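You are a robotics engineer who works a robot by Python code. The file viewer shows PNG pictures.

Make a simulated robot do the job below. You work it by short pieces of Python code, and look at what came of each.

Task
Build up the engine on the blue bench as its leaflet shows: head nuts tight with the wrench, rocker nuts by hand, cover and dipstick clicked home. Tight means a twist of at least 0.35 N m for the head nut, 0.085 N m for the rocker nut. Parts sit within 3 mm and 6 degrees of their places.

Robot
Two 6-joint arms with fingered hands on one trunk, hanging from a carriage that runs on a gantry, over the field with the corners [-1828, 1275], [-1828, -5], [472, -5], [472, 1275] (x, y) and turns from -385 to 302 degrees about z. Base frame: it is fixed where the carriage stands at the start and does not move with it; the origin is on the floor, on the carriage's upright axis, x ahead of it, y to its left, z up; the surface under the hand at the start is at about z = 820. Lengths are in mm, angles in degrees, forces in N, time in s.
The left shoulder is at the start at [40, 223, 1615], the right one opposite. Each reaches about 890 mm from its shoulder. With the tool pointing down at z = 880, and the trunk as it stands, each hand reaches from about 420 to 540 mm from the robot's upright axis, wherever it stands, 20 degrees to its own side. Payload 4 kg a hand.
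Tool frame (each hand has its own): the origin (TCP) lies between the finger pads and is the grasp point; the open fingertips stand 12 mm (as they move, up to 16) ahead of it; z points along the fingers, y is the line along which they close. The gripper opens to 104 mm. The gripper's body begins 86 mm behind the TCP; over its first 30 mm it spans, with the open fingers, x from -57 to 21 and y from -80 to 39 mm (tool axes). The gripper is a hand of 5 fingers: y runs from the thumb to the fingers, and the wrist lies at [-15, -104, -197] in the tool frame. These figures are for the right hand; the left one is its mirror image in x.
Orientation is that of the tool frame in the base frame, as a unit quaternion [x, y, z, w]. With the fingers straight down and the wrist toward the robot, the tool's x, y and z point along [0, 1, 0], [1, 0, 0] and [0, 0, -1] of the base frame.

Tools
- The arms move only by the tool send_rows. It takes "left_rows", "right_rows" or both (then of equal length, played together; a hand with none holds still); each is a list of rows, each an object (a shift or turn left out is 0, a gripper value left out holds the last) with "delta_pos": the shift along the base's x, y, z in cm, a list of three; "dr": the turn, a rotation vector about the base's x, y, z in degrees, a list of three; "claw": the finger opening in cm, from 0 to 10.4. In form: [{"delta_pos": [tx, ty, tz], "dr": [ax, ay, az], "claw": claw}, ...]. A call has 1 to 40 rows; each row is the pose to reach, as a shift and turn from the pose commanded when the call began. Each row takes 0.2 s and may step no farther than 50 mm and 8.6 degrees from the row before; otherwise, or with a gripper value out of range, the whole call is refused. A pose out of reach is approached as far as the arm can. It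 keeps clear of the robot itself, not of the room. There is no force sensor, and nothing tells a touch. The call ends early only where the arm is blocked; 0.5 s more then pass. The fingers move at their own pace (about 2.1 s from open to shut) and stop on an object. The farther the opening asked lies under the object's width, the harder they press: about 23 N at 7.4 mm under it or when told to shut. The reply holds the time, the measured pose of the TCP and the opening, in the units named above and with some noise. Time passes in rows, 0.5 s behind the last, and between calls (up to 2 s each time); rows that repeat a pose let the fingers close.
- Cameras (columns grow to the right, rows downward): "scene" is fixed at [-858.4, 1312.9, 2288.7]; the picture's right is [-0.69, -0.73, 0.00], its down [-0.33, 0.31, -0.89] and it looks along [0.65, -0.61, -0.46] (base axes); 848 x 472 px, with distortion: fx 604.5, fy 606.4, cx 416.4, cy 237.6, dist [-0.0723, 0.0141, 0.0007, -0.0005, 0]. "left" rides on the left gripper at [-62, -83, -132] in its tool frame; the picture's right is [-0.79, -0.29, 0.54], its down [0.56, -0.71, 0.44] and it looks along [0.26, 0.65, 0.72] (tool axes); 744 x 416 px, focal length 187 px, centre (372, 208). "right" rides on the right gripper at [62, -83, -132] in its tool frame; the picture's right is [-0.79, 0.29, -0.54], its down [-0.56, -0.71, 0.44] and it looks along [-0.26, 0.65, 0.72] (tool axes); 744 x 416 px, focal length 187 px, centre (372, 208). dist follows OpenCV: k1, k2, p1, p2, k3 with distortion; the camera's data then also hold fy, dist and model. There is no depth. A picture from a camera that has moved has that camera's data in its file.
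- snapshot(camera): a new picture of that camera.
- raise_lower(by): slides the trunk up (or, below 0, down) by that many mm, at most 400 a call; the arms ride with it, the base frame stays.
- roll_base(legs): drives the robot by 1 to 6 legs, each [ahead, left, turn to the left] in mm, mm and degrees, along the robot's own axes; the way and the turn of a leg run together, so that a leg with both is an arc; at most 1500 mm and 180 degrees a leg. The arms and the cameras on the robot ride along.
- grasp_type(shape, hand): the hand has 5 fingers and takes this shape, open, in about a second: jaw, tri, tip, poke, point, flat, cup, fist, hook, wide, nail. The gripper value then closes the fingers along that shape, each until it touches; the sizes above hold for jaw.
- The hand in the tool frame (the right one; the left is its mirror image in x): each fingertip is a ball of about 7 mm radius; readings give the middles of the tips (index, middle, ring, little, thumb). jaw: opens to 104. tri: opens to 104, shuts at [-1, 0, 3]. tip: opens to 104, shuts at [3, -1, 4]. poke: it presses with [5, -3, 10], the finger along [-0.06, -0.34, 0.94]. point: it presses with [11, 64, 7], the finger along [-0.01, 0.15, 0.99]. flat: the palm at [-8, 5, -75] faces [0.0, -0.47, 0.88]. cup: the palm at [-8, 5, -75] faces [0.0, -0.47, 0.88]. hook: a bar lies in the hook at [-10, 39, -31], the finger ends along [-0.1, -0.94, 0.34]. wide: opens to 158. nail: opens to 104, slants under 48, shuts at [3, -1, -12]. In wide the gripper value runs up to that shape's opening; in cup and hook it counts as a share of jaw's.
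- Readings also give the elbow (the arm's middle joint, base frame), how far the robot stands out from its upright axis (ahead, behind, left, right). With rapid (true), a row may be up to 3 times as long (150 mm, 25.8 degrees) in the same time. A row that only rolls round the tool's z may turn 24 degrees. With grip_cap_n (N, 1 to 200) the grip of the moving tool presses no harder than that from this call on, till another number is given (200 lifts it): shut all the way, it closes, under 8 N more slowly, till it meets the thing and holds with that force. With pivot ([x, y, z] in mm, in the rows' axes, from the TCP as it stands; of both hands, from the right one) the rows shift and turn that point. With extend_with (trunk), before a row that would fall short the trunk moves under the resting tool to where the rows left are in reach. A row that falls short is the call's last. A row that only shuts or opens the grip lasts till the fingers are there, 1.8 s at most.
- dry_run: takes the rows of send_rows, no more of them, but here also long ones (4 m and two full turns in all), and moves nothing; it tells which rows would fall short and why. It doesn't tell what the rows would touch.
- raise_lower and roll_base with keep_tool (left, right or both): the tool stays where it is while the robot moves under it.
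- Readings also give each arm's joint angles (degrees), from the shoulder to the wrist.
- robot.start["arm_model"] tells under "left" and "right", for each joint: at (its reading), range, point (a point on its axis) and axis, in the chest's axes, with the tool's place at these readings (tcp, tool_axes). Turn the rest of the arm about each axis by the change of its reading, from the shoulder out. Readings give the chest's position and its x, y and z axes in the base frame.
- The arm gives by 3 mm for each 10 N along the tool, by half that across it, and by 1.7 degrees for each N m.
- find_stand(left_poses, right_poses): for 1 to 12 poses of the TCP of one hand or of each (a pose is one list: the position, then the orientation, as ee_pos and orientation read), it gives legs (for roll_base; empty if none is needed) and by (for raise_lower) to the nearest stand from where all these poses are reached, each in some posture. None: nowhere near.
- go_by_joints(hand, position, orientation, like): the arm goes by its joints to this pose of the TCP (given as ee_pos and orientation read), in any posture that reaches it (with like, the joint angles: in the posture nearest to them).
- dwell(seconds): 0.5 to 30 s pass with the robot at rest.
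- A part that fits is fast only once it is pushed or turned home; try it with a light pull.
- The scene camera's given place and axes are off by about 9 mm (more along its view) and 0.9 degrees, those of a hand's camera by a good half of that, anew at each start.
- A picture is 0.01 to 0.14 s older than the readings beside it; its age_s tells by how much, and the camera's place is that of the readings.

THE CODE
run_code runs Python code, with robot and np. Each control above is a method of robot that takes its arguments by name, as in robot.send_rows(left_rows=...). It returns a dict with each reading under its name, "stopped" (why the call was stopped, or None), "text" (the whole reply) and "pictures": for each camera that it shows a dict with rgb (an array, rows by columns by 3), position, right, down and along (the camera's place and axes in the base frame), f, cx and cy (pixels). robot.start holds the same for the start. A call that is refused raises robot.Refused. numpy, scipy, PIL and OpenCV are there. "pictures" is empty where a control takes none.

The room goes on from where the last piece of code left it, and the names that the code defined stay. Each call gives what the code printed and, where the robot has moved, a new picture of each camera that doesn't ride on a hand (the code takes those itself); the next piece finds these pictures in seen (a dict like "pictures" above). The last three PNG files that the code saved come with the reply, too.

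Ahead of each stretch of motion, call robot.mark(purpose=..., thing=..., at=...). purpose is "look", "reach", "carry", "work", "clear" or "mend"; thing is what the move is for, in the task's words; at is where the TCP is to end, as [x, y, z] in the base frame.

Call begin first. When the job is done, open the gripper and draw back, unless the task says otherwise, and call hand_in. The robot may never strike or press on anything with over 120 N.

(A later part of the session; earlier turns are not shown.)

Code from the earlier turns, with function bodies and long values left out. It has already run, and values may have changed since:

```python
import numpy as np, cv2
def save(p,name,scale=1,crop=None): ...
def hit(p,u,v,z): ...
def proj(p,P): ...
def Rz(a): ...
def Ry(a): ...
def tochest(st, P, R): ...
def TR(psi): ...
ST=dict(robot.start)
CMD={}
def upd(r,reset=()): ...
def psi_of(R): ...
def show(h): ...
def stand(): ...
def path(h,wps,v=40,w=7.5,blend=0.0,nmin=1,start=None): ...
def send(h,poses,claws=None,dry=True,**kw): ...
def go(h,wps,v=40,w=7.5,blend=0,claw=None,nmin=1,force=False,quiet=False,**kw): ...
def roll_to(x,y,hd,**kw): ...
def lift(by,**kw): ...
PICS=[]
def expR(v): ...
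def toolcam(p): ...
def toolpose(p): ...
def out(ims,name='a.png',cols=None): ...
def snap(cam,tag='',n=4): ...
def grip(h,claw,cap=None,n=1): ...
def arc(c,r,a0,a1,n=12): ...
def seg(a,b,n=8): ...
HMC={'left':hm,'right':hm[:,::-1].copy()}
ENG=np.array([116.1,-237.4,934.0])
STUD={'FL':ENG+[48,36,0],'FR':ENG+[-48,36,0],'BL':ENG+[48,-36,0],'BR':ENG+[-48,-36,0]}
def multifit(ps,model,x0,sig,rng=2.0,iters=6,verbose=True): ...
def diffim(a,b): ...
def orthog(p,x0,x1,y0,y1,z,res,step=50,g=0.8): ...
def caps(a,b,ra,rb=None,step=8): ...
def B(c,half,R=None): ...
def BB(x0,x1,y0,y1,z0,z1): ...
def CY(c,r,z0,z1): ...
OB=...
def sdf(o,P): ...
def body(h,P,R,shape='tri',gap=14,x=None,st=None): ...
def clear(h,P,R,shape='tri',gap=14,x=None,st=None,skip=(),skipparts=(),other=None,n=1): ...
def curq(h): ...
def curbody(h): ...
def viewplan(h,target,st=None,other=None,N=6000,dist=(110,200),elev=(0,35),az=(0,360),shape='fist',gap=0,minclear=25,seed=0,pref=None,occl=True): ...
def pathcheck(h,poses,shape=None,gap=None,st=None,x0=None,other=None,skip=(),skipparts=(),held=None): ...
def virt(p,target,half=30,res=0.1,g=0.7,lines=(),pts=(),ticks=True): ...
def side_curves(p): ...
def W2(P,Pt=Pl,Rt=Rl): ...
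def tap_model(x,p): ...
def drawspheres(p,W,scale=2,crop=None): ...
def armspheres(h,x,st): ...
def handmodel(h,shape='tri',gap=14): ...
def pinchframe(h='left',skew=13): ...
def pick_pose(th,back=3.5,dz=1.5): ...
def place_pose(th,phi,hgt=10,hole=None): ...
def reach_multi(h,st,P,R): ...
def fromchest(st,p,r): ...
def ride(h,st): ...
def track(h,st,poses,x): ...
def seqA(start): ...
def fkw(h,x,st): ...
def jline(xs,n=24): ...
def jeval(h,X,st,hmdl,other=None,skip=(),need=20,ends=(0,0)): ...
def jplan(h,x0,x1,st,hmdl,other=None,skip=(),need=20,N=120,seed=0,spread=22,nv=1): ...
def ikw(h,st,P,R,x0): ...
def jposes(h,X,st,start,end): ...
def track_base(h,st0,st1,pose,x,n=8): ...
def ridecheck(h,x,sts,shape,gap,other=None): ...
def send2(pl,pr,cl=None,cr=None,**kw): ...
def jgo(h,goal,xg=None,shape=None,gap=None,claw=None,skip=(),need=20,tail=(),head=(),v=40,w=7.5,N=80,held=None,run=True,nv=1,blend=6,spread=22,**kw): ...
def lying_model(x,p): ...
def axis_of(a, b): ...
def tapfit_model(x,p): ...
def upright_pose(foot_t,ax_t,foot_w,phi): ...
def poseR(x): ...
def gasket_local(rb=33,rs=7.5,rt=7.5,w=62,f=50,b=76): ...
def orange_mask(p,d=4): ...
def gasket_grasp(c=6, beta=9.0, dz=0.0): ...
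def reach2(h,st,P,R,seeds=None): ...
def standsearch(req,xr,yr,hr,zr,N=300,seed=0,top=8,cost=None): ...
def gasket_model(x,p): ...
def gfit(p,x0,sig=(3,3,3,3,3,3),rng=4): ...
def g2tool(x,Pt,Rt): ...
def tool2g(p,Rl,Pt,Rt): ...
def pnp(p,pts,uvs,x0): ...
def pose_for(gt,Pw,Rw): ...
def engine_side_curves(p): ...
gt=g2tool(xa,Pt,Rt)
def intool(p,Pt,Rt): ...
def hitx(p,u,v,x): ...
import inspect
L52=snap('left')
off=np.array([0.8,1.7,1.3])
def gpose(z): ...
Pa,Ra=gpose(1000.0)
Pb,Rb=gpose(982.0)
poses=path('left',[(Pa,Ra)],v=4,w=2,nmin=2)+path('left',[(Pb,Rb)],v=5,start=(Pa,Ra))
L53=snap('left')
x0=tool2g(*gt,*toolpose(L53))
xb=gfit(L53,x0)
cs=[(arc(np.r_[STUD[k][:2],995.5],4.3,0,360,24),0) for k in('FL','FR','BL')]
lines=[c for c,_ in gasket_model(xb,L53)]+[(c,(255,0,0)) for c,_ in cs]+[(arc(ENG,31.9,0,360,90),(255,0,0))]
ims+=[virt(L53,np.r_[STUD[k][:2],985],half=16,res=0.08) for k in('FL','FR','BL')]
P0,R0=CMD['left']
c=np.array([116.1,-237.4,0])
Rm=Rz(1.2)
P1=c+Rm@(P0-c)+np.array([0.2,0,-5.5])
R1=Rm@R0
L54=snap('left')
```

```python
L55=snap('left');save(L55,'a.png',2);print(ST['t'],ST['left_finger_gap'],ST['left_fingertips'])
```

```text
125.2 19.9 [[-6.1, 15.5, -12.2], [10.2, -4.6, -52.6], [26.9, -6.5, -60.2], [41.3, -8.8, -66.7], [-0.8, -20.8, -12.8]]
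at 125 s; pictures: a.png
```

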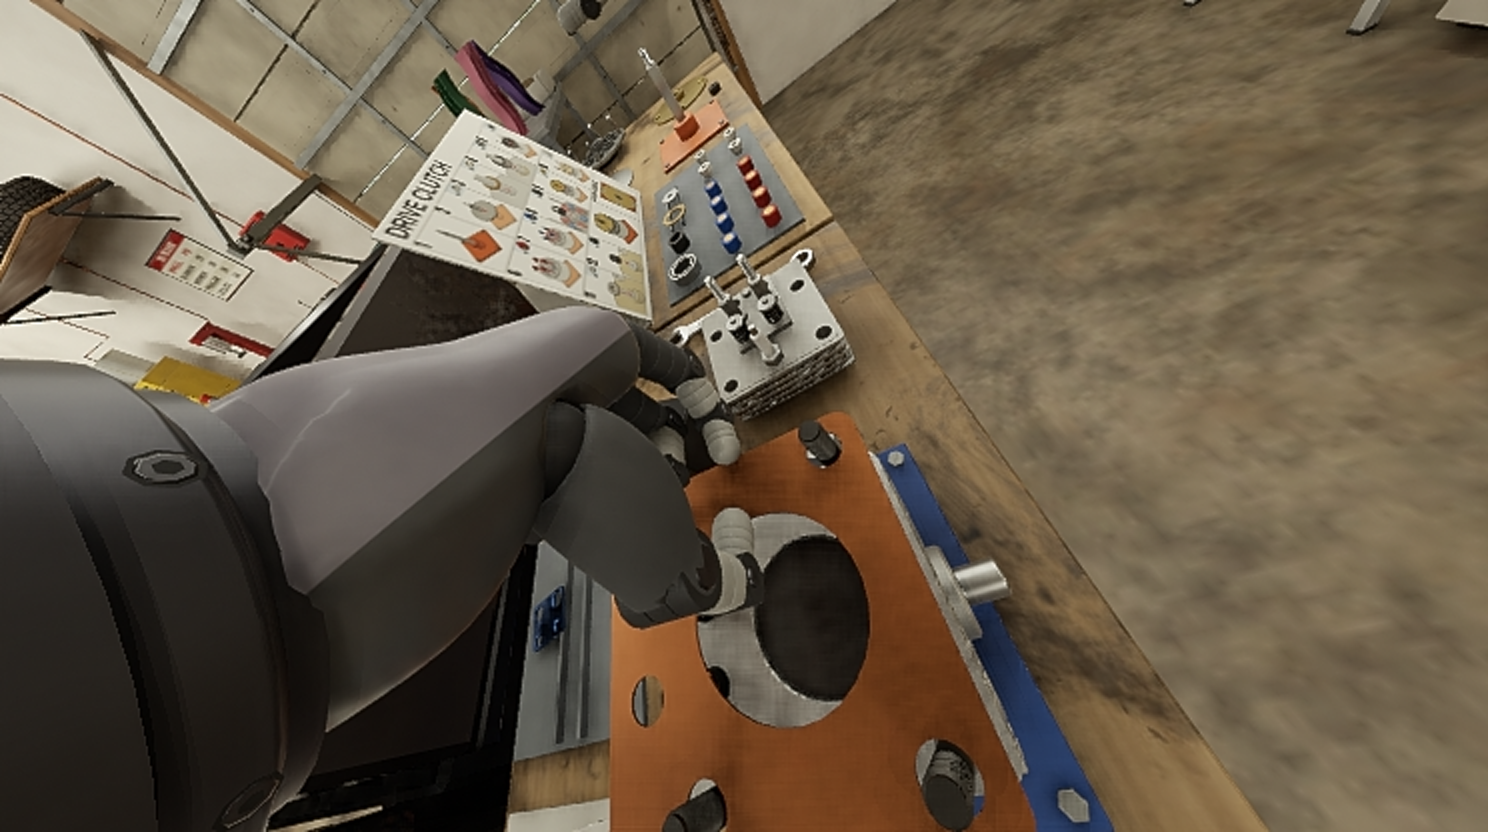

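```python
print(ST['text'])
r=upd(robot.dwell(seconds=0.8));print(r['text'])
L55=snap('left');save(L55,'a.png',2)
```

```text
t: 125.2
left_ee_pos: [67.2, -246.3, 972.8]
left_orientation: [0.75, -0.66, -0.007, -0.035]
left_finger_gap: 19.9
left_shape: nail
left_fingertips: [[-6.1, 15.5, -12.2], [10.2, -4.6, -52.6], [26.9, -6.5, -60.2], [41.3, -8.8, -66.7], [-0.8, -20.8, -12.8]]
left_joint angles: [-47.5, 20.5, 0.0, 111.1, 48.3, -38.2, -52.1]
left_elbow: [319.1, -61.3, 1370.7]
right_ee_pos: [-334.8, -258.3, 1112.7]
right_orientation: [0.81, 0.093, -0.021, 0.579]
right_finger_gap: 29.4
right_shape: jaw
right_fingertips: [[6.7, 22.6, 4.6], [-9.8, 21.9, 4.1], [-28.0, 22.0, 0.2], [-48.6, 22.5, -12.3], [0.0, -22.8, 2.9]]
right_joint angles: [-7.3, -1.0, 0.0, 77.2, 121.3, -63.8, -132.4]
right_elbow: [-230.7, 171.4, 1266.3]
left joints allow a turn about the tool's z of: [120.0, -90.0]
trunk travel left (down, up): [-784.0, 16.0]
robot x, y, heading: [-55.4, 43.5, -132.7]
stands out: [455.0, 251.0, 422.0, 279.0]
chest position: [-54.3, 44.1, 1611.3]
chest axes: [[-0.6807, -0.7325, 0.0], [0.7325, -0.6807, 0.0], [0.0, 0.0, 1.0]]
t: 126.0
left_ee_pos: [67.2, -246.3, 972.8]
left_orientation: [0.75, -0.66, -0.007, -0.035]
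left_finger_gap: 20.0
left_shape: nail
left_fingertips: [[-6.1, 15.5, -12.2], [10.2, -4.6, -52.6], [26.9, -6.5, -60.2], [41.3, -8.8, -66.7], [-0.8, -20.8, -12.8]]
left_joint angles: [-47.5, 20.5, 0.0, 111.1, 48.3, -38.2, -52.1]
left_elbow: [319.1, -61.3, 1370.7]
right_ee_pos: [-334.8, -258.3, 1112.7]
right_orientation: [0.81, 0.093, -0.021, 0.579]
right_finger_gap: 29.4
right_shape: jaw
right_fingertips: [[6.7, 22.6, 4.6], [-9.8, 21.9, 4.1], [-28.0, 22.0, 0.2], [-48.6, 22.5, -12.3], [0.0, -22.8, 2.9]]
right_joint angles: [-7.3, -1.0, 0.0, 77.2, 121.3, -63.8, -132.4]
right_elbow: [-230.7, 171.4, 1266.3]
trunk travel left (down, up): [-784.0, 16.0]
robot x, y, heading: [-55.4, 43.5, -132.7]
stands out: [455.0, 251.0, 422.0, 279.0]
chest position: [-54.3, 44.1, 1611.3]
chest axes: [[-0.6807, -0.7325, 0.0], [0.7325, -0.6807, 0.0], [0.0, 0.0, 1.0]]
at 126 s; pictures: scene, a.png
```

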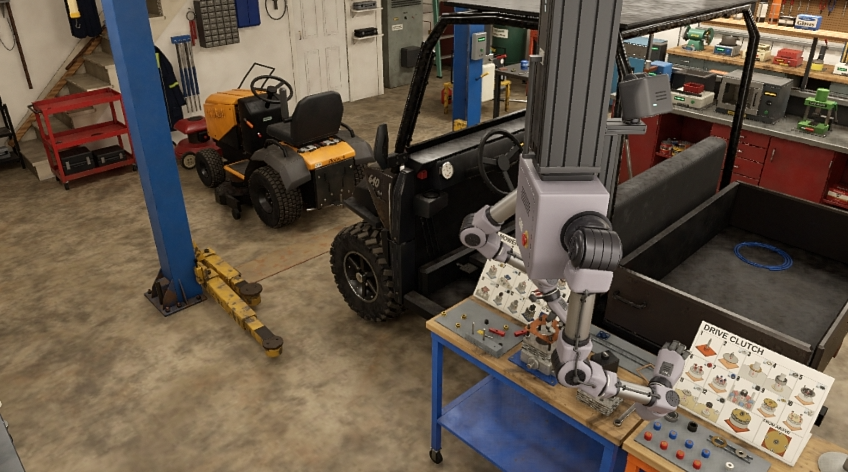

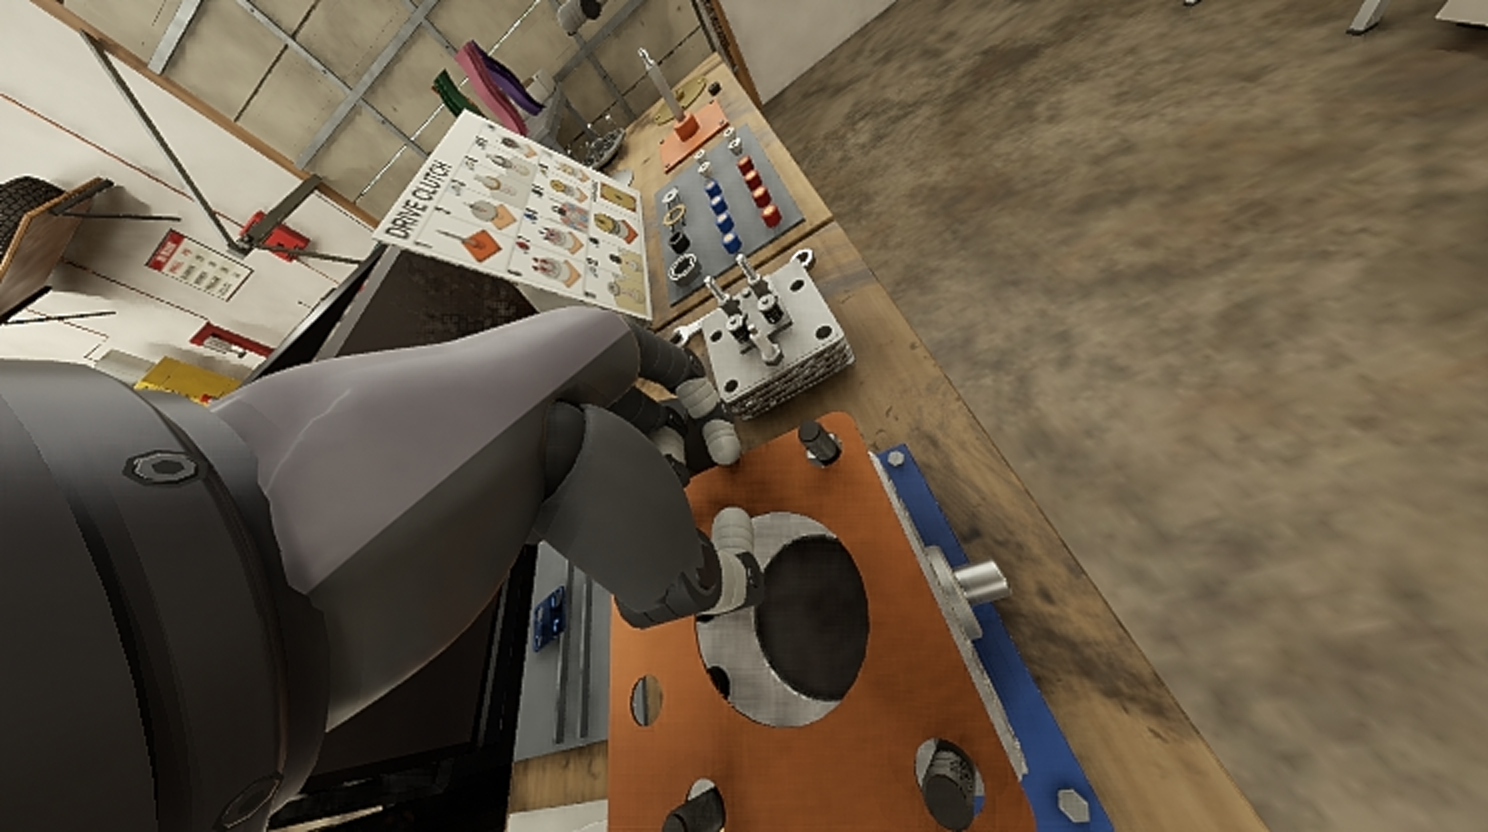

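```python
P0,R0=CMD['left']
r=send('left',[(P0+[0,0,1.2],R0)]*3,[40]*3);show('left')
L55=snap('left');save(L55,'a.png',2)
```

```text
left t 126.9 P [  67.2 -246.4  973.1] err [-0.5 -0.   1.1] rerr [ 0.1 -0.  -0.4] psi -172.7 tilt 4.1 gap 39.2 q [-47.5  20.5 111.2  48.1 -38.2 -52. ]
at 127 s; pictures: scene, a.png
```

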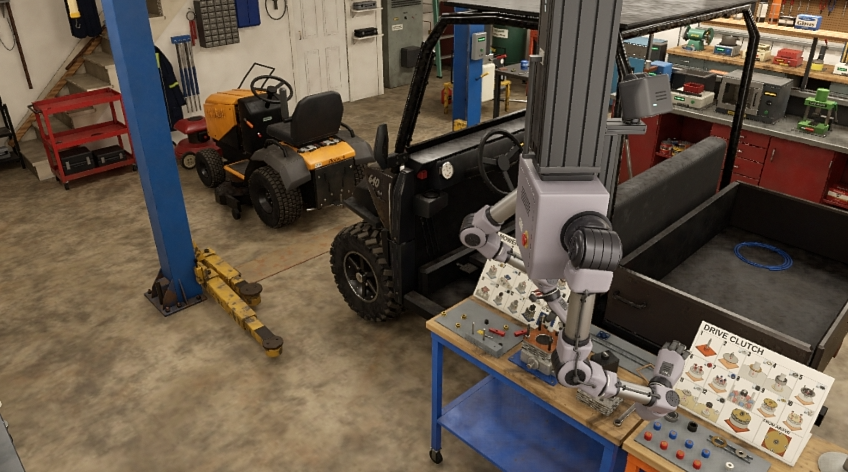

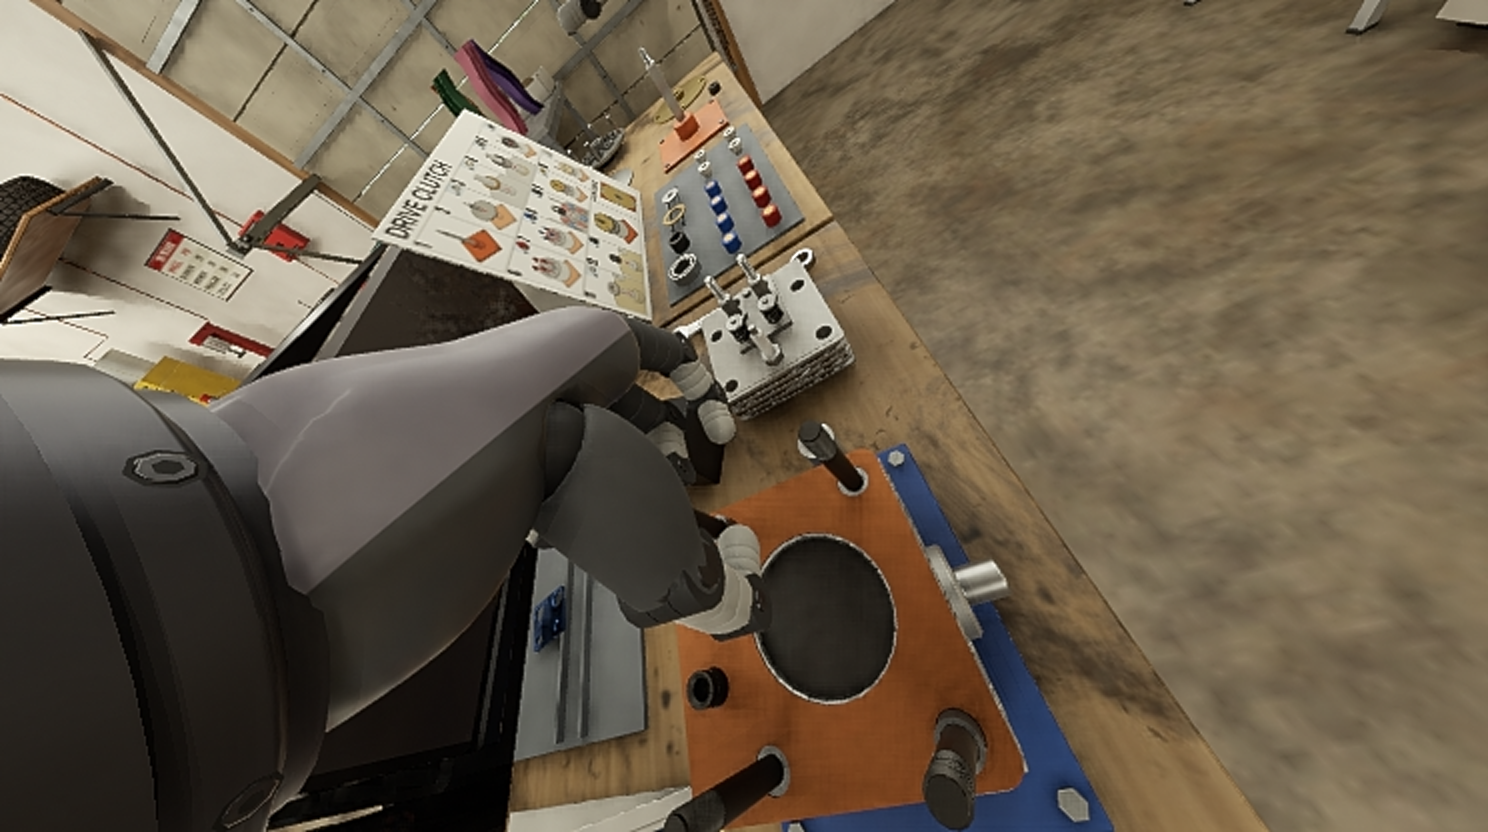

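```python
xg_=gfit(L55,np.r_[ENG[:2],935.5,0,0,0])
lines=[c for c,_ in gasket_model(xg_,L55)]
im1=virt(L55,[116,-245,936],half=75,res=0.2,lines=lines)
im2=virt(L55,[-130,-235,870],half=100,res=0.2666)
out([im1,im2[:750,:750]],'a.png')
print([k for k in PICS] if isinstance(PICS,dict) else len(PICS))
```

```text
fit [ 116.18 -238.32  937.06    0.43    1.     -1.15] sd [0.07 0.09 0.23 0.07 0.27 0.33] med [0.58]
73
at 127 s; pictures: a.png
```

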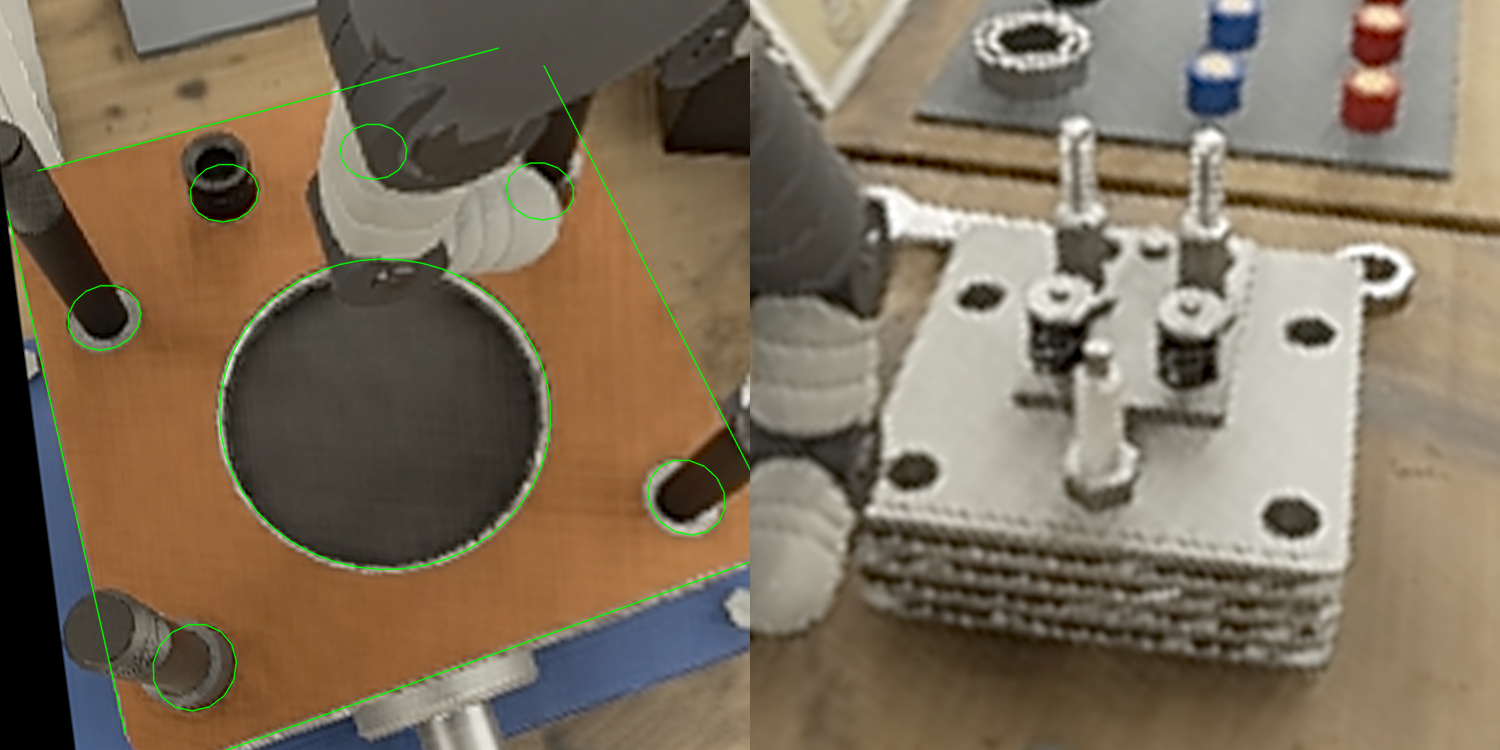

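```python
req=[('left',np.array([-130,-235,848.]),TR(-88.5)),('left',np.array([-130,-235,1000.]),TR(-88.5)),('left',np.array([116,-237,1035.]),TR(0)),('left',np.array([116,-237,962.]),TR(0))]
for st_ in [(-500,70,-75,1505),(-450,90,-78,1505),(-400,100,-80,1515),(-350,120,-85,1515),(-300,140,-90,1515),(-250,160,-90,1515),(-200,160,-85,1515),(-300,140,-75,1515),(-450,90,-78,1611),(-400,60,-78,1560)]:
    print(st_,[round(float(reach2(h,st_,P,R)[0])) for h,P,R in req])
```

```text
(-500, 70, -75, 1505) [28, 26, 30, 28]
(-450, 90, -78, 1505) [22, 21, 25, 30]
(-400, 100, -80, 1515) [16, 11, 24, 32]
(-350, 120, -85, 1515) [12, 4, 20, 31]
(-300, 140, -90, 1515) [9, -3, 16, 28]
(-250, 160, -90, 1515) [4, -17, 17, 21]
(-200, 160, -85, 1515) [-9, -40, 8, 10]
(-300, 140, -75, 1515) [0, -25, 13, 15]
(-450, 90, -78, 1611) [7, 22, 27, 16]
(-400, 60, -78, 1560) [15, 12, 31, 29]
at 127 s; pictures: none, as the robot has not moved
```

```python
ST1=(-450,90,-78,1505);st0=stand()
Pv,Rv=np.array([-130,-235,985.]),TR(-88.5)
Pr,Rr=fromchest(st0,*tochest(ST1,Pv,Rv));print(Pr,psi_of(Rr))
P0,R0=CMD['left']
poses=path('left',[(P0+[0,0,60],R0),(Pr,Rr)],v=40,w=7.5,blend=15)
c=pathcheck('left',poses[1:],'tip',40);print(c)
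mid=(ST1[0],ST1[1],ST1[2],st0[3])
print(ridecheck('left',c['x'],[st0,mid,ST1],'jaw',150))
print(ridecheck('right',curq('right'),[st0,mid,ST1],'jaw',30), fkw('right',curq('right'),ST1)[0])
ob=curbody('right');print(clear('left',Pr,Rr,handmodel('left','jaw',150),x=c['x'],st=st0,other=ob,n=3))
print(pathcheck('left',poses[3:],'tip',40,other=ob))
```

```text
[-136.2 -404.7 1091.3] -143.40079728951525
{'margin': 12.0, 'clear': (34.9, 'studBR', 'thumbtip', 1), 'jump': 11, 'n': 9, 'x': array([-16. ,  -1.4, 116.1,   6.1, -63.8, -12.2])}
(69.8, 'headtop', 'middletip')
(106.8, 'table', 'arm') [-363.7 -314.7 1006.2]
[(116.0, 'leaf2', 'indextip'), (173.3, 'studBR', 'thumbtip'), (174.3, 'cover', 'thumbtip')]
{'margin': 19.4, 'clear': (50.3, 'studBR', 'thumbtip', 0), 'jump': 23, 'n': 7, 'x': array([-16. ,  -1.4, 116.1,   6.1, -63.8, -12.2])}
at 127 s; pictures: none, as the robot has not moved
```

```python
OB['block']=BB(50,182,-318,-183,820,936) if False else OB['block']
robot.mark(purpose='reach',thing='cylinder head',at=[-130.0,-235.0,848.0])
send('left',poses,[None]*2+[104]*(len(poses)-2),grip_cap_n=200);show('left')
roll_to(*ST1[:3]);lift(ST1[3]-stand()[3])
upd(robot.grasp_type(shape='wide',hand='left'));show('left');print(ST['left_fingertips'])
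L56=snap('left');save(L56,'a.png',2)
```

```text
left t 129.6 P [-136.4 -406.  1092.8] err [-0.2 -1.3  1.5] rerr [0.  0.  0.1] psi -143.3 tilt 0.0 gap 101.1 q [-15.7  -1.3 116.1   6.1 -64.2 -12. ]
stand [-452.9   91.3  -77.7 1611.8]
stand [-451.6   91.3  -77.6 1504.2]
left t 135.4 P [-129.  -232.3  986.9] err [-0.1  0.1 -0.4] rerr [0. 0. 0.] psi -88.2 tilt 0.2 gap 154.7 q [-15.7  -1.3 116.1   6.1 -64.2 -12. ]
[[-14.3, 84.5, -15.9], [10.5, 82.0, -14.4], [33.0, 78.1, -14.8], [57.1, 69.5, -30.1], [-0.7, -83.5, -14.1]]
at 135 s; pictures: scene, a.png
```

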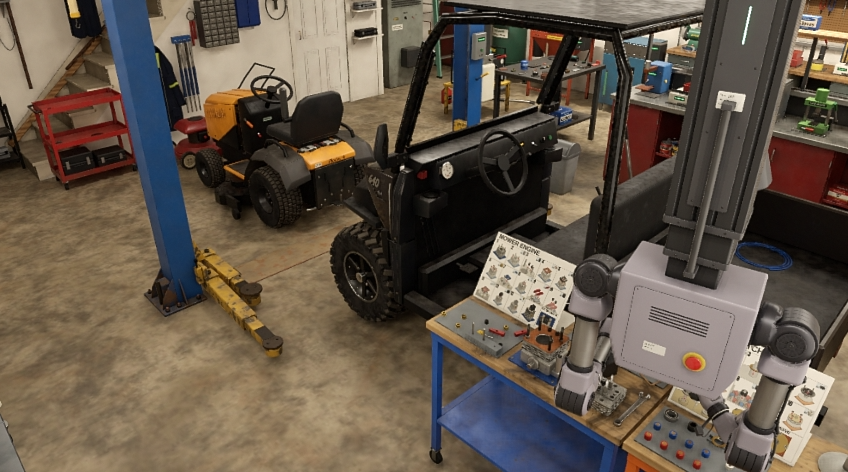

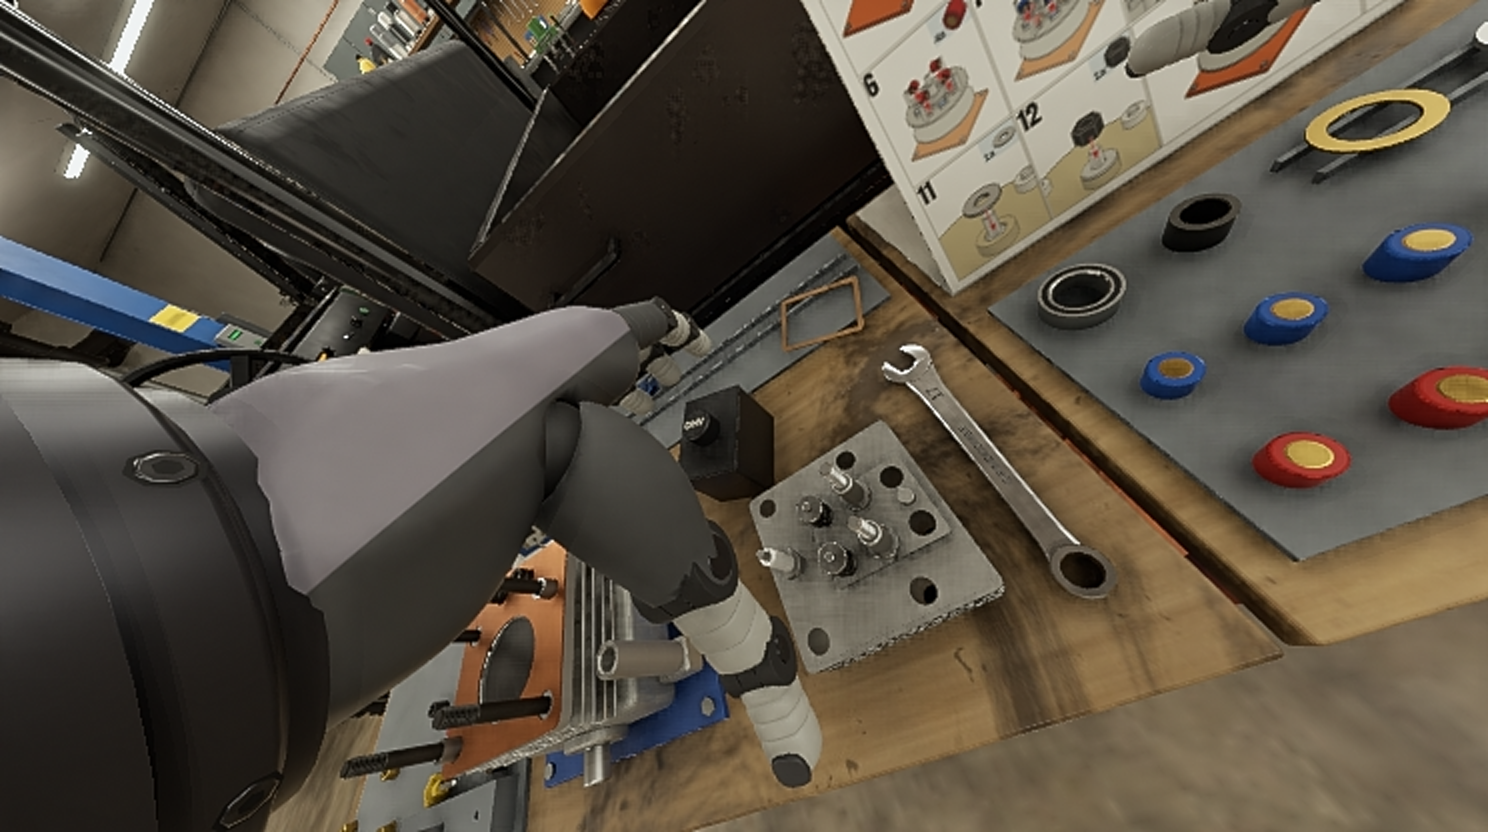

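```python
def rrect(x0,x1,y0,y1,z,m=9,n=16): return [seg([x0+m,y1,z],[x1-m,y1,z],n),seg([x1,y1-m,z],[x1,y0+m,z],n),seg([x1-m,y0,z],[x0+m,y0,z],n),seg([x0,y0+m,z],[x0,y1-m,z],n)]
def head_local(rh=6.5,hx=62,yf=50,yb=76,zt=44):
    return rrect(-hx,hx,-yb,yf,zt)+[arc([sx*48,sy*36,zt],rh,0,360,20) for sx in(1,-1) for sy in(1,-1)]
def head_model0(x,p):
    R=Rz(x[3]);return [(np.r_[x[:2],x[2]-44]+c@R.T,0) for c in head_local(x[4],x[5],x[6],x[7])]
hx0=np.array([-129,-234,863.5,-88.5,6.5,62,50,76])
lines=[c for c,_ in head_model0(hx0,L56)]
a=virt(L56,[-140,-235,864],half=100,res=0.25,lines=lines)
b=virt(L56,[-70,-359,870],half=70,res=0.175)
out([a,b[:800,:800]],'a.png')
```

```text
at 135 s; pictures: a.png
```

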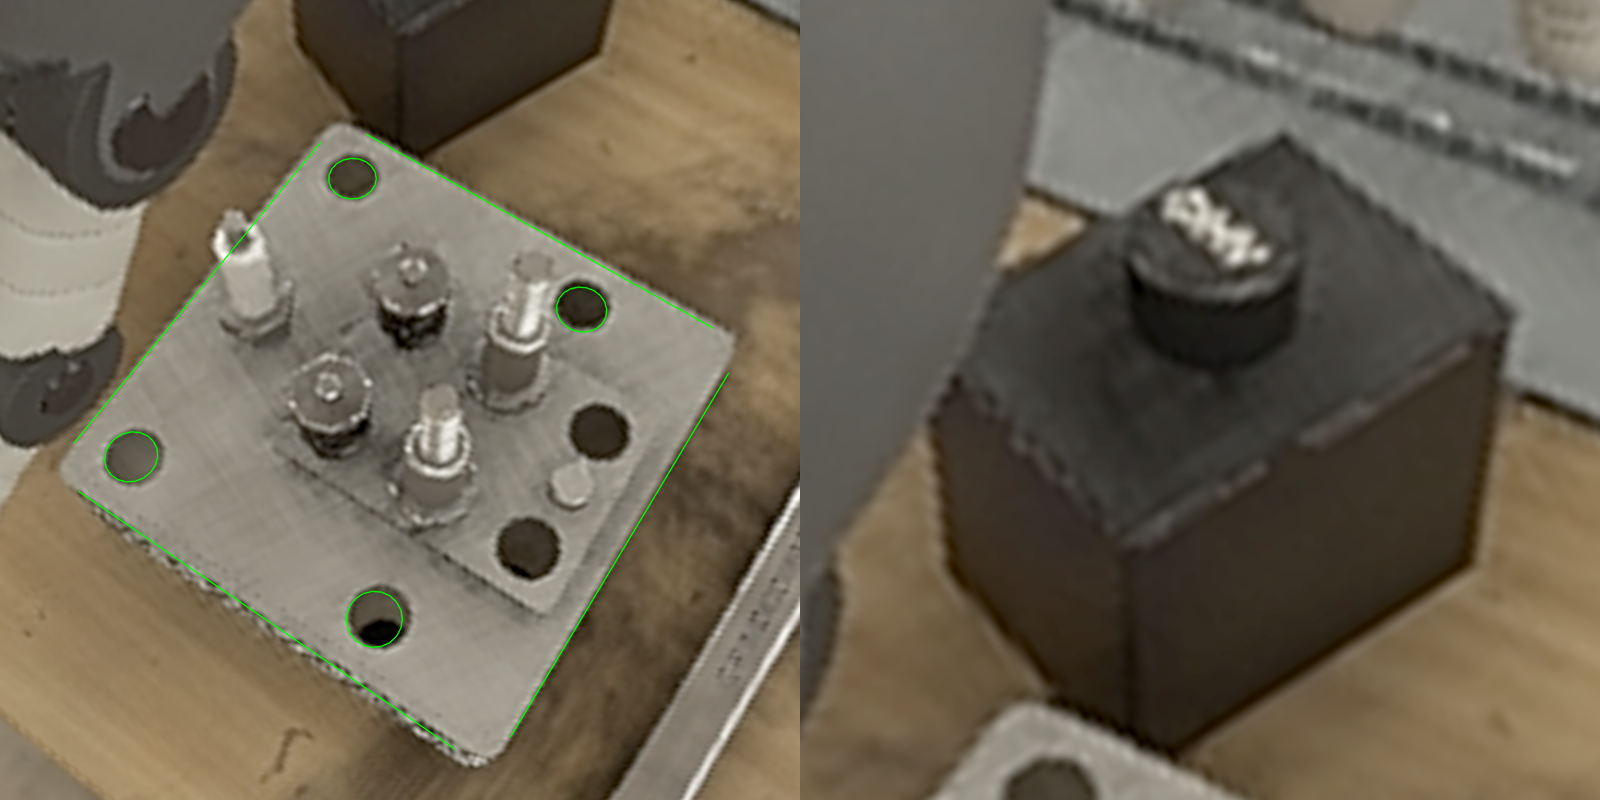

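```python
V=L56['V']
for uv in [(146,570),(672,570)]: print('bottom',hit(V,*uv,820))
for z in (885,890,893): print(z,[np.round(hit(V,*uv,z)[:2],1).tolist() for uv in [(132,398),(325,548),(712,316),(487,133)]])
L56['mask']=None;L55['mask']=None
hx1=multifit([L56],head_model0,hx0,[2,2,1,2,1,1,1,1],rng=2)
hx2=multifit([L56,L55,L52],head_model0,hx1,[2,2,1,2,1,1,1,1],rng=1.5)
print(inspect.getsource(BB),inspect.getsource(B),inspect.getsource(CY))
```

```text
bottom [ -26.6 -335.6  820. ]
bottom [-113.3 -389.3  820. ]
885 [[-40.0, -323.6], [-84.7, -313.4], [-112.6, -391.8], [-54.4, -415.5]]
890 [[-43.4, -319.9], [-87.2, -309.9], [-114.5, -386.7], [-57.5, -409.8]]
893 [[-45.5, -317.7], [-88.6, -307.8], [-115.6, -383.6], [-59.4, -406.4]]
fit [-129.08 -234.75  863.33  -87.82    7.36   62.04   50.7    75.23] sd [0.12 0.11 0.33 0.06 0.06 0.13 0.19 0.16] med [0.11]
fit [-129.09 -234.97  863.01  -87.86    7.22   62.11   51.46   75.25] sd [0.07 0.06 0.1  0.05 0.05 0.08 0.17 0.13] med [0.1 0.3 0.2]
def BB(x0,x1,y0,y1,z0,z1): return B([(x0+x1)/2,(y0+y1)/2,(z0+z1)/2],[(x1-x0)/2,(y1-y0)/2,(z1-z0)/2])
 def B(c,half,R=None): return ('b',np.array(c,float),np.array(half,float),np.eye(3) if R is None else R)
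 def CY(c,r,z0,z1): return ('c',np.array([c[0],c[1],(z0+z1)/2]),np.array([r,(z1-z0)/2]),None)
at 135 s; pictures: none, as the robot has not moved
```

```python
OB['cover']=B([-70.3,-362.5,853.5],[41.5,32,33.5],Rz(70.0));OB['knob']=CY([-70.3,-362.5],13.5,887,905)
HP=np.array([-129.1,-234.85,863.2]);HY=-87.85
Rh=TR(HY);Pg=np.r_[HP[:2],0]+Rz(HY)@np.array([0,-2.,0])
go('left',[(Pg+[0,0,882],Rh)],v=30,claw=138)
print(ST['left_fingertips'])
L57=snap('left');save(L57,'a.png',2)
```

```text
left t 136.9 P [-130.6 -233.4  880.3] err [ 0.5  1.5 -1.7] rerr [0.2 0.1 0.3] psi -87.6 tilt 0.3 gap 137.9 q [-13.6  -1.4  95.1   7.3 -45.4 -14.1]
[[-13.0, 74.7, -8.0], [9.5, 75.1, -6.7], [33.0, 76.4, -11.0], [57.1, 69.5, -30.1], [0.5, -76.6, -7.2]]
at 137 s; pictures: scene, a.png
```

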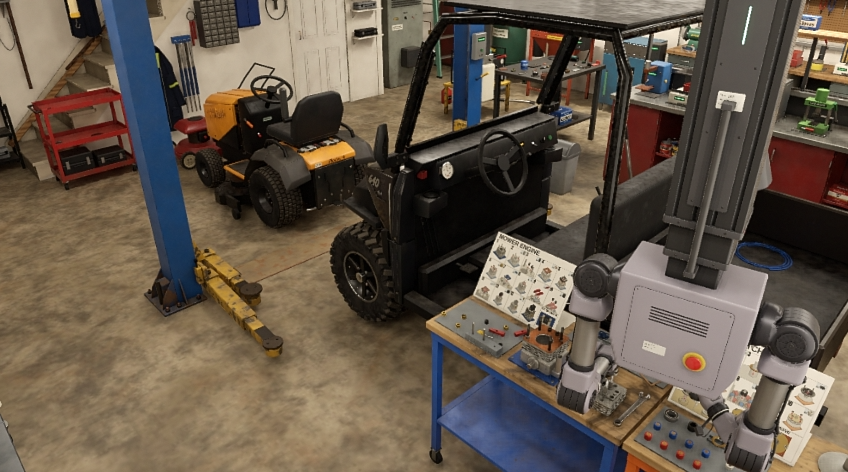

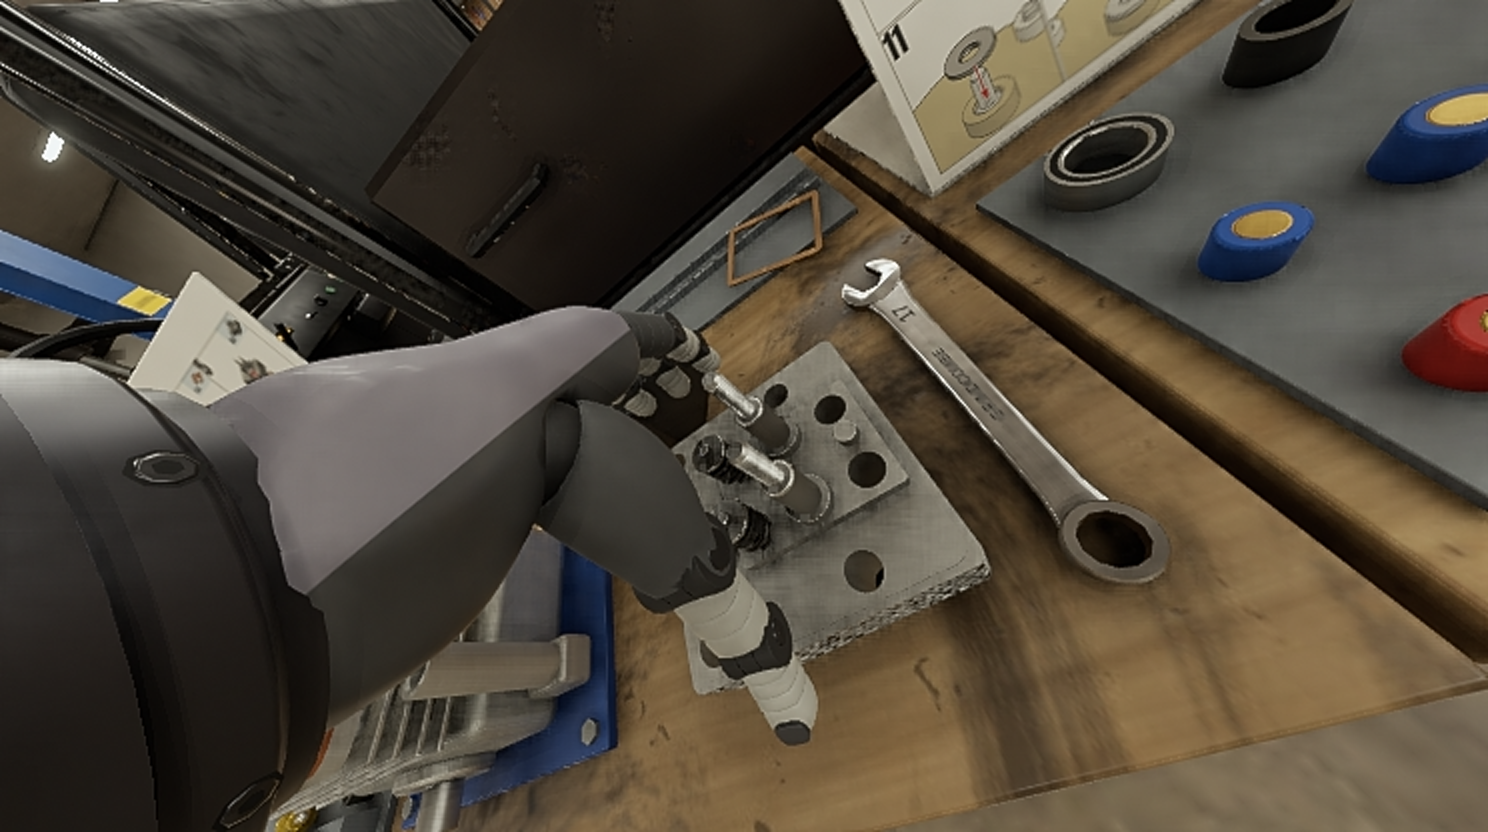

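```python
def handmask(p,sph,grow=3):
    m=(HMC[p['cam']]>0).astype(np.uint8)*255
    q=toolcam(p)
    for s in sph:
        d=np.linalg.norm(s[:3]-q['position']);a=(s[:3]-q['position'])/d
        u=np.cross(a,[0,0,1.]);u/=np.linalg.norm(u);v=np.cross(a,u);t=np.linspace(0,2*np.pi,12,endpoint=False)
        C=s[:3]+(s[3]+grow)*(np.cos(t)[:,None]*u+np.sin(t)[:,None]*v)
        if ((C-q['position'])@q['along']).min()>5: cv2.fillConvexPoly(m,cv2.convexHull(np.round(proj(q,C)).astype(np.int32)),0)
    return m
def tipsph(tips):
    tips=np.array(tips);t=tips[4]
    return np.vstack([caps(t,(-5,-60,-50),8,13)]+[caps(tips[i],([-12,9,29,47][i],29,-76),8,12) for i in range(2)])
L57['mask']=handmask(L57,tipsph(ST['left_fingertips']))
def head_model(x,p):
    R=poseR(x);cs=head_local(7.3,62.05,50.8,75.2)+[arc([sx*17,-57.5,49],7.3,0,360,20) for sx in(1,-1)]
    return [(x[:3]+c@R.T,0) for c in cs[:8]]
x=multifit([L57],head_model,np.r_[HP[:2],819.2,HY,0,0],[2,2,2,2,.2,.2],rng=2)
Pt,Rt=toolpose(L57);print(Pt,psi_of(Rt),Pt-CMD['left'][0]);print(g2tool(x,Pt,Rt))
Wd=lambda c: x[:3]+np.array(c)@poseR(x).T
lines=[c for c,_ in head_model(x,L57)]+[Wd(arc([sx*16.2,-30.6,109],4,0,360,20)) for sx in(1,-1)]+[Wd(arc([sx*17,-57.5,49],7.3,0,360,20)) for sx in(1,-1)]
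out([virt(L57,[-150,-235,880],half=85,res=0.17,lines=lines)],'a.png')
```

```text
fit [-128.85 -235.92  818.42  -87.79    0.06    0.07] sd [0.16 0.22 0.29 0.09 0.2  0.16] med [0.17]
[-132.1 -236.4  878.9] -87.55614403079825 [-1.  -1.5 -3.1]
(array([ 3.3, -0.1, 60.5]), array([[-0.,  1., -0.],
       [ 1.,  0., -0.],
       [-0., -0., -1.]]))
at 137 s; pictures: a.png
```

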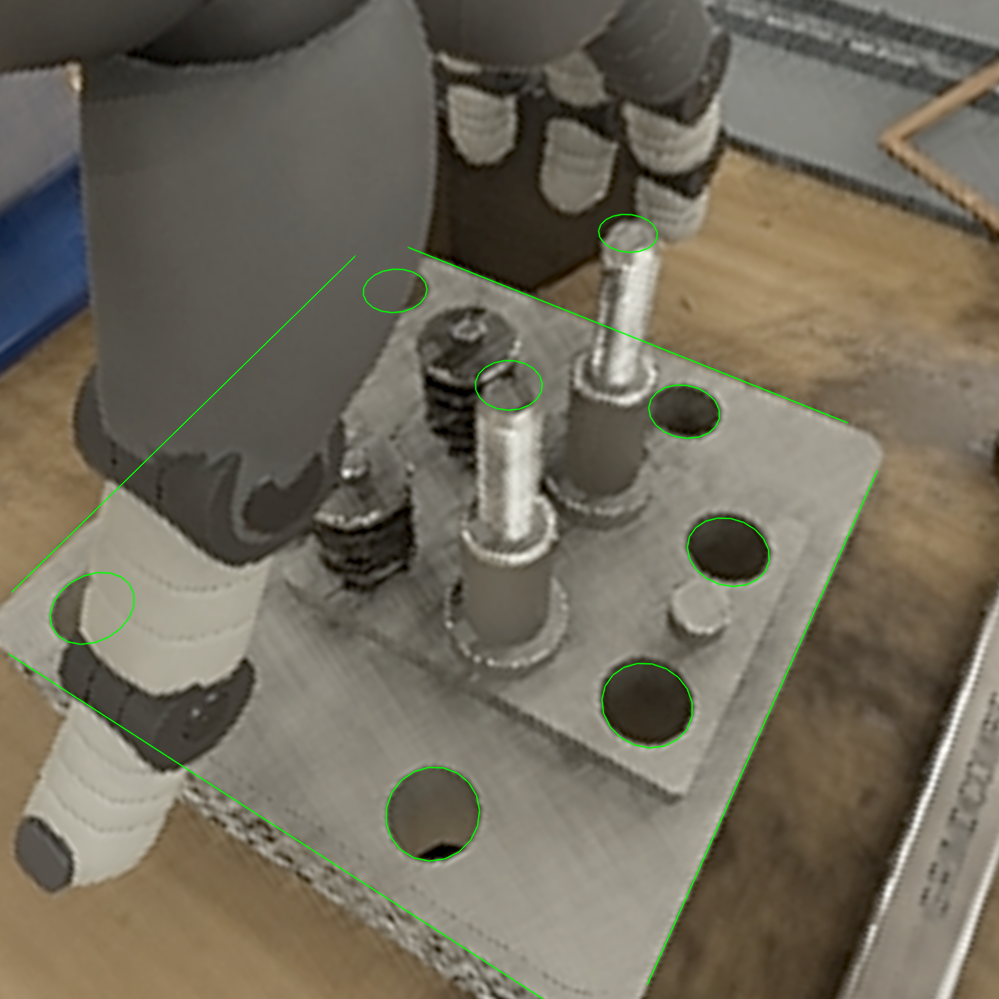

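```python
P0,R0=CMD['left']
Rg=expR(3*(Rz(HY)@np.array([-1.,0,0])))@R0
print('tool z axis',Rg[:,2],'(top of hand should lean to +x: z axis x<0)')
P1=P0+np.array([0.0,2.8,-2]);P2=P0+np.array([0.0,2.8,-36.5])
assert Rg[0,2]<0
go('left',[(P1,Rg),(P2,Rg)],v=12,w=3,blend=2)
print(ST['left_fingertips'])
L58=snap('left');save(L58,'a.png',2)
```

```text
tool z axis [-0.1 -0.  -1. ] (top of hand should lean to +x: z axis x<0)
left t 138.4 P [-130.5 -233.3  845.6] err [ 0.6 -1.2  0.1] rerr [ 0.4 -0.4  0.2] psi -87.6 tilt 2.7 gap 137.9 q [-11.7   0.3  87.4  12.7 -40.5 -16. ]
[[-13.0, 74.7, -8.0], [9.5, 75.1, -6.7], [33.0, 76.4, -11.0], [57.1, 69.5, -30.1], [-0.6, -78.6, -9.3]]
at 138 s; pictures: scene, a.png
```

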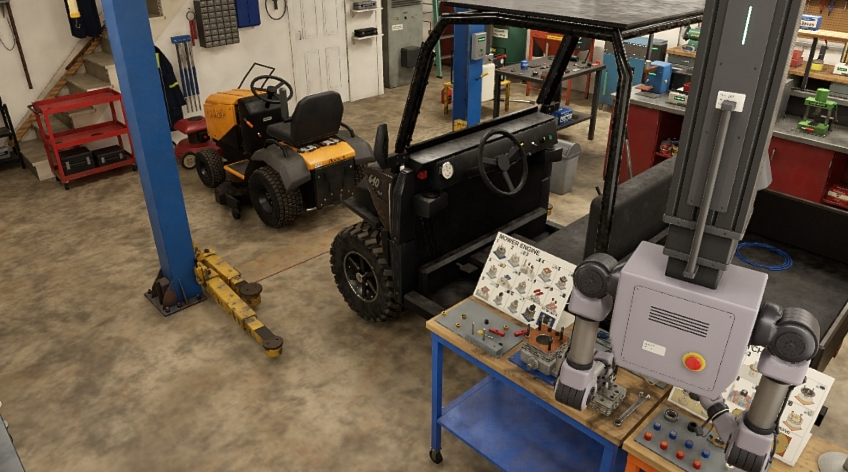

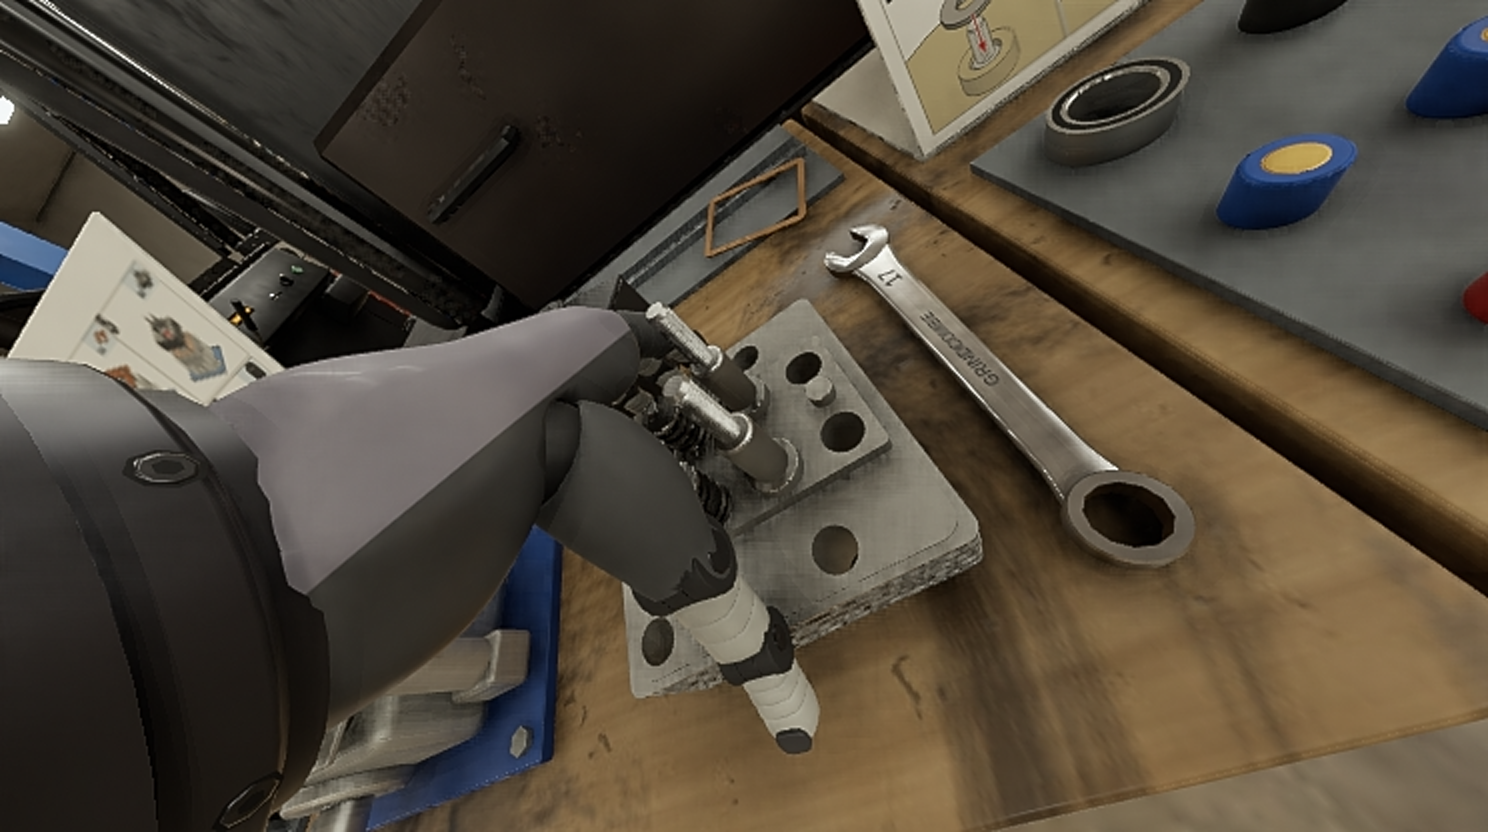

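```python
L58['mask']=handmask(L58,tipsph(ST['left_fingertips']))
x=multifit([L58],head_model,x,[2,2,2,2,.5,.5],rng=3)
Pt,Rt=toolpose(L58);print(Pt,psi_of(Rt),Pt-CMD['left'][0]);ht=g2tool(x,Pt,Rt);print(ht)
tips=np.array(ST['left_fingertips']);print('tips in head frame',(tips-ht[0])@ht[1])
lines=[c for c,_ in head_model(x,L58)]
tw=Pt+Rt@tips[4]
out([virt(L58,tw+[0,-10,15],half=45,res=0.11,lines=lines,pts=[tw])[:810,:810],virt(L58,Pt+Rt@np.array([-10,50,-40]),half=45,res=0.11,lines=lines,pts=list(Pt+tips[:4]@Rt.T))[:810,:810]],'a.png')
```

```text
fit [-128.3  -235.56  819.21  -87.75   -0.36   -0.15] sd [0.15 0.2  0.13 0.08 0.19 0.15] med [0.2]
[-130.2 -234.2  846.1] -87.5239005247244 [ 0.9 -2.1  0.6]
(array([ 3. ,  1.6, 26.7]), array([[-0.,  1., -0.],
       [ 1.,  0., -0.],
       [-0., -0., -1.]]))
tips in head frame [[ 73.5 -14.4  34.5]
 [ 73.8   8.1  32.4]
 [ 75.   31.7  35.8]
 [ 68.2  56.5  54. ]
 [-79.8  -2.5  37. ]]
at 138 s; pictures: a.png
```

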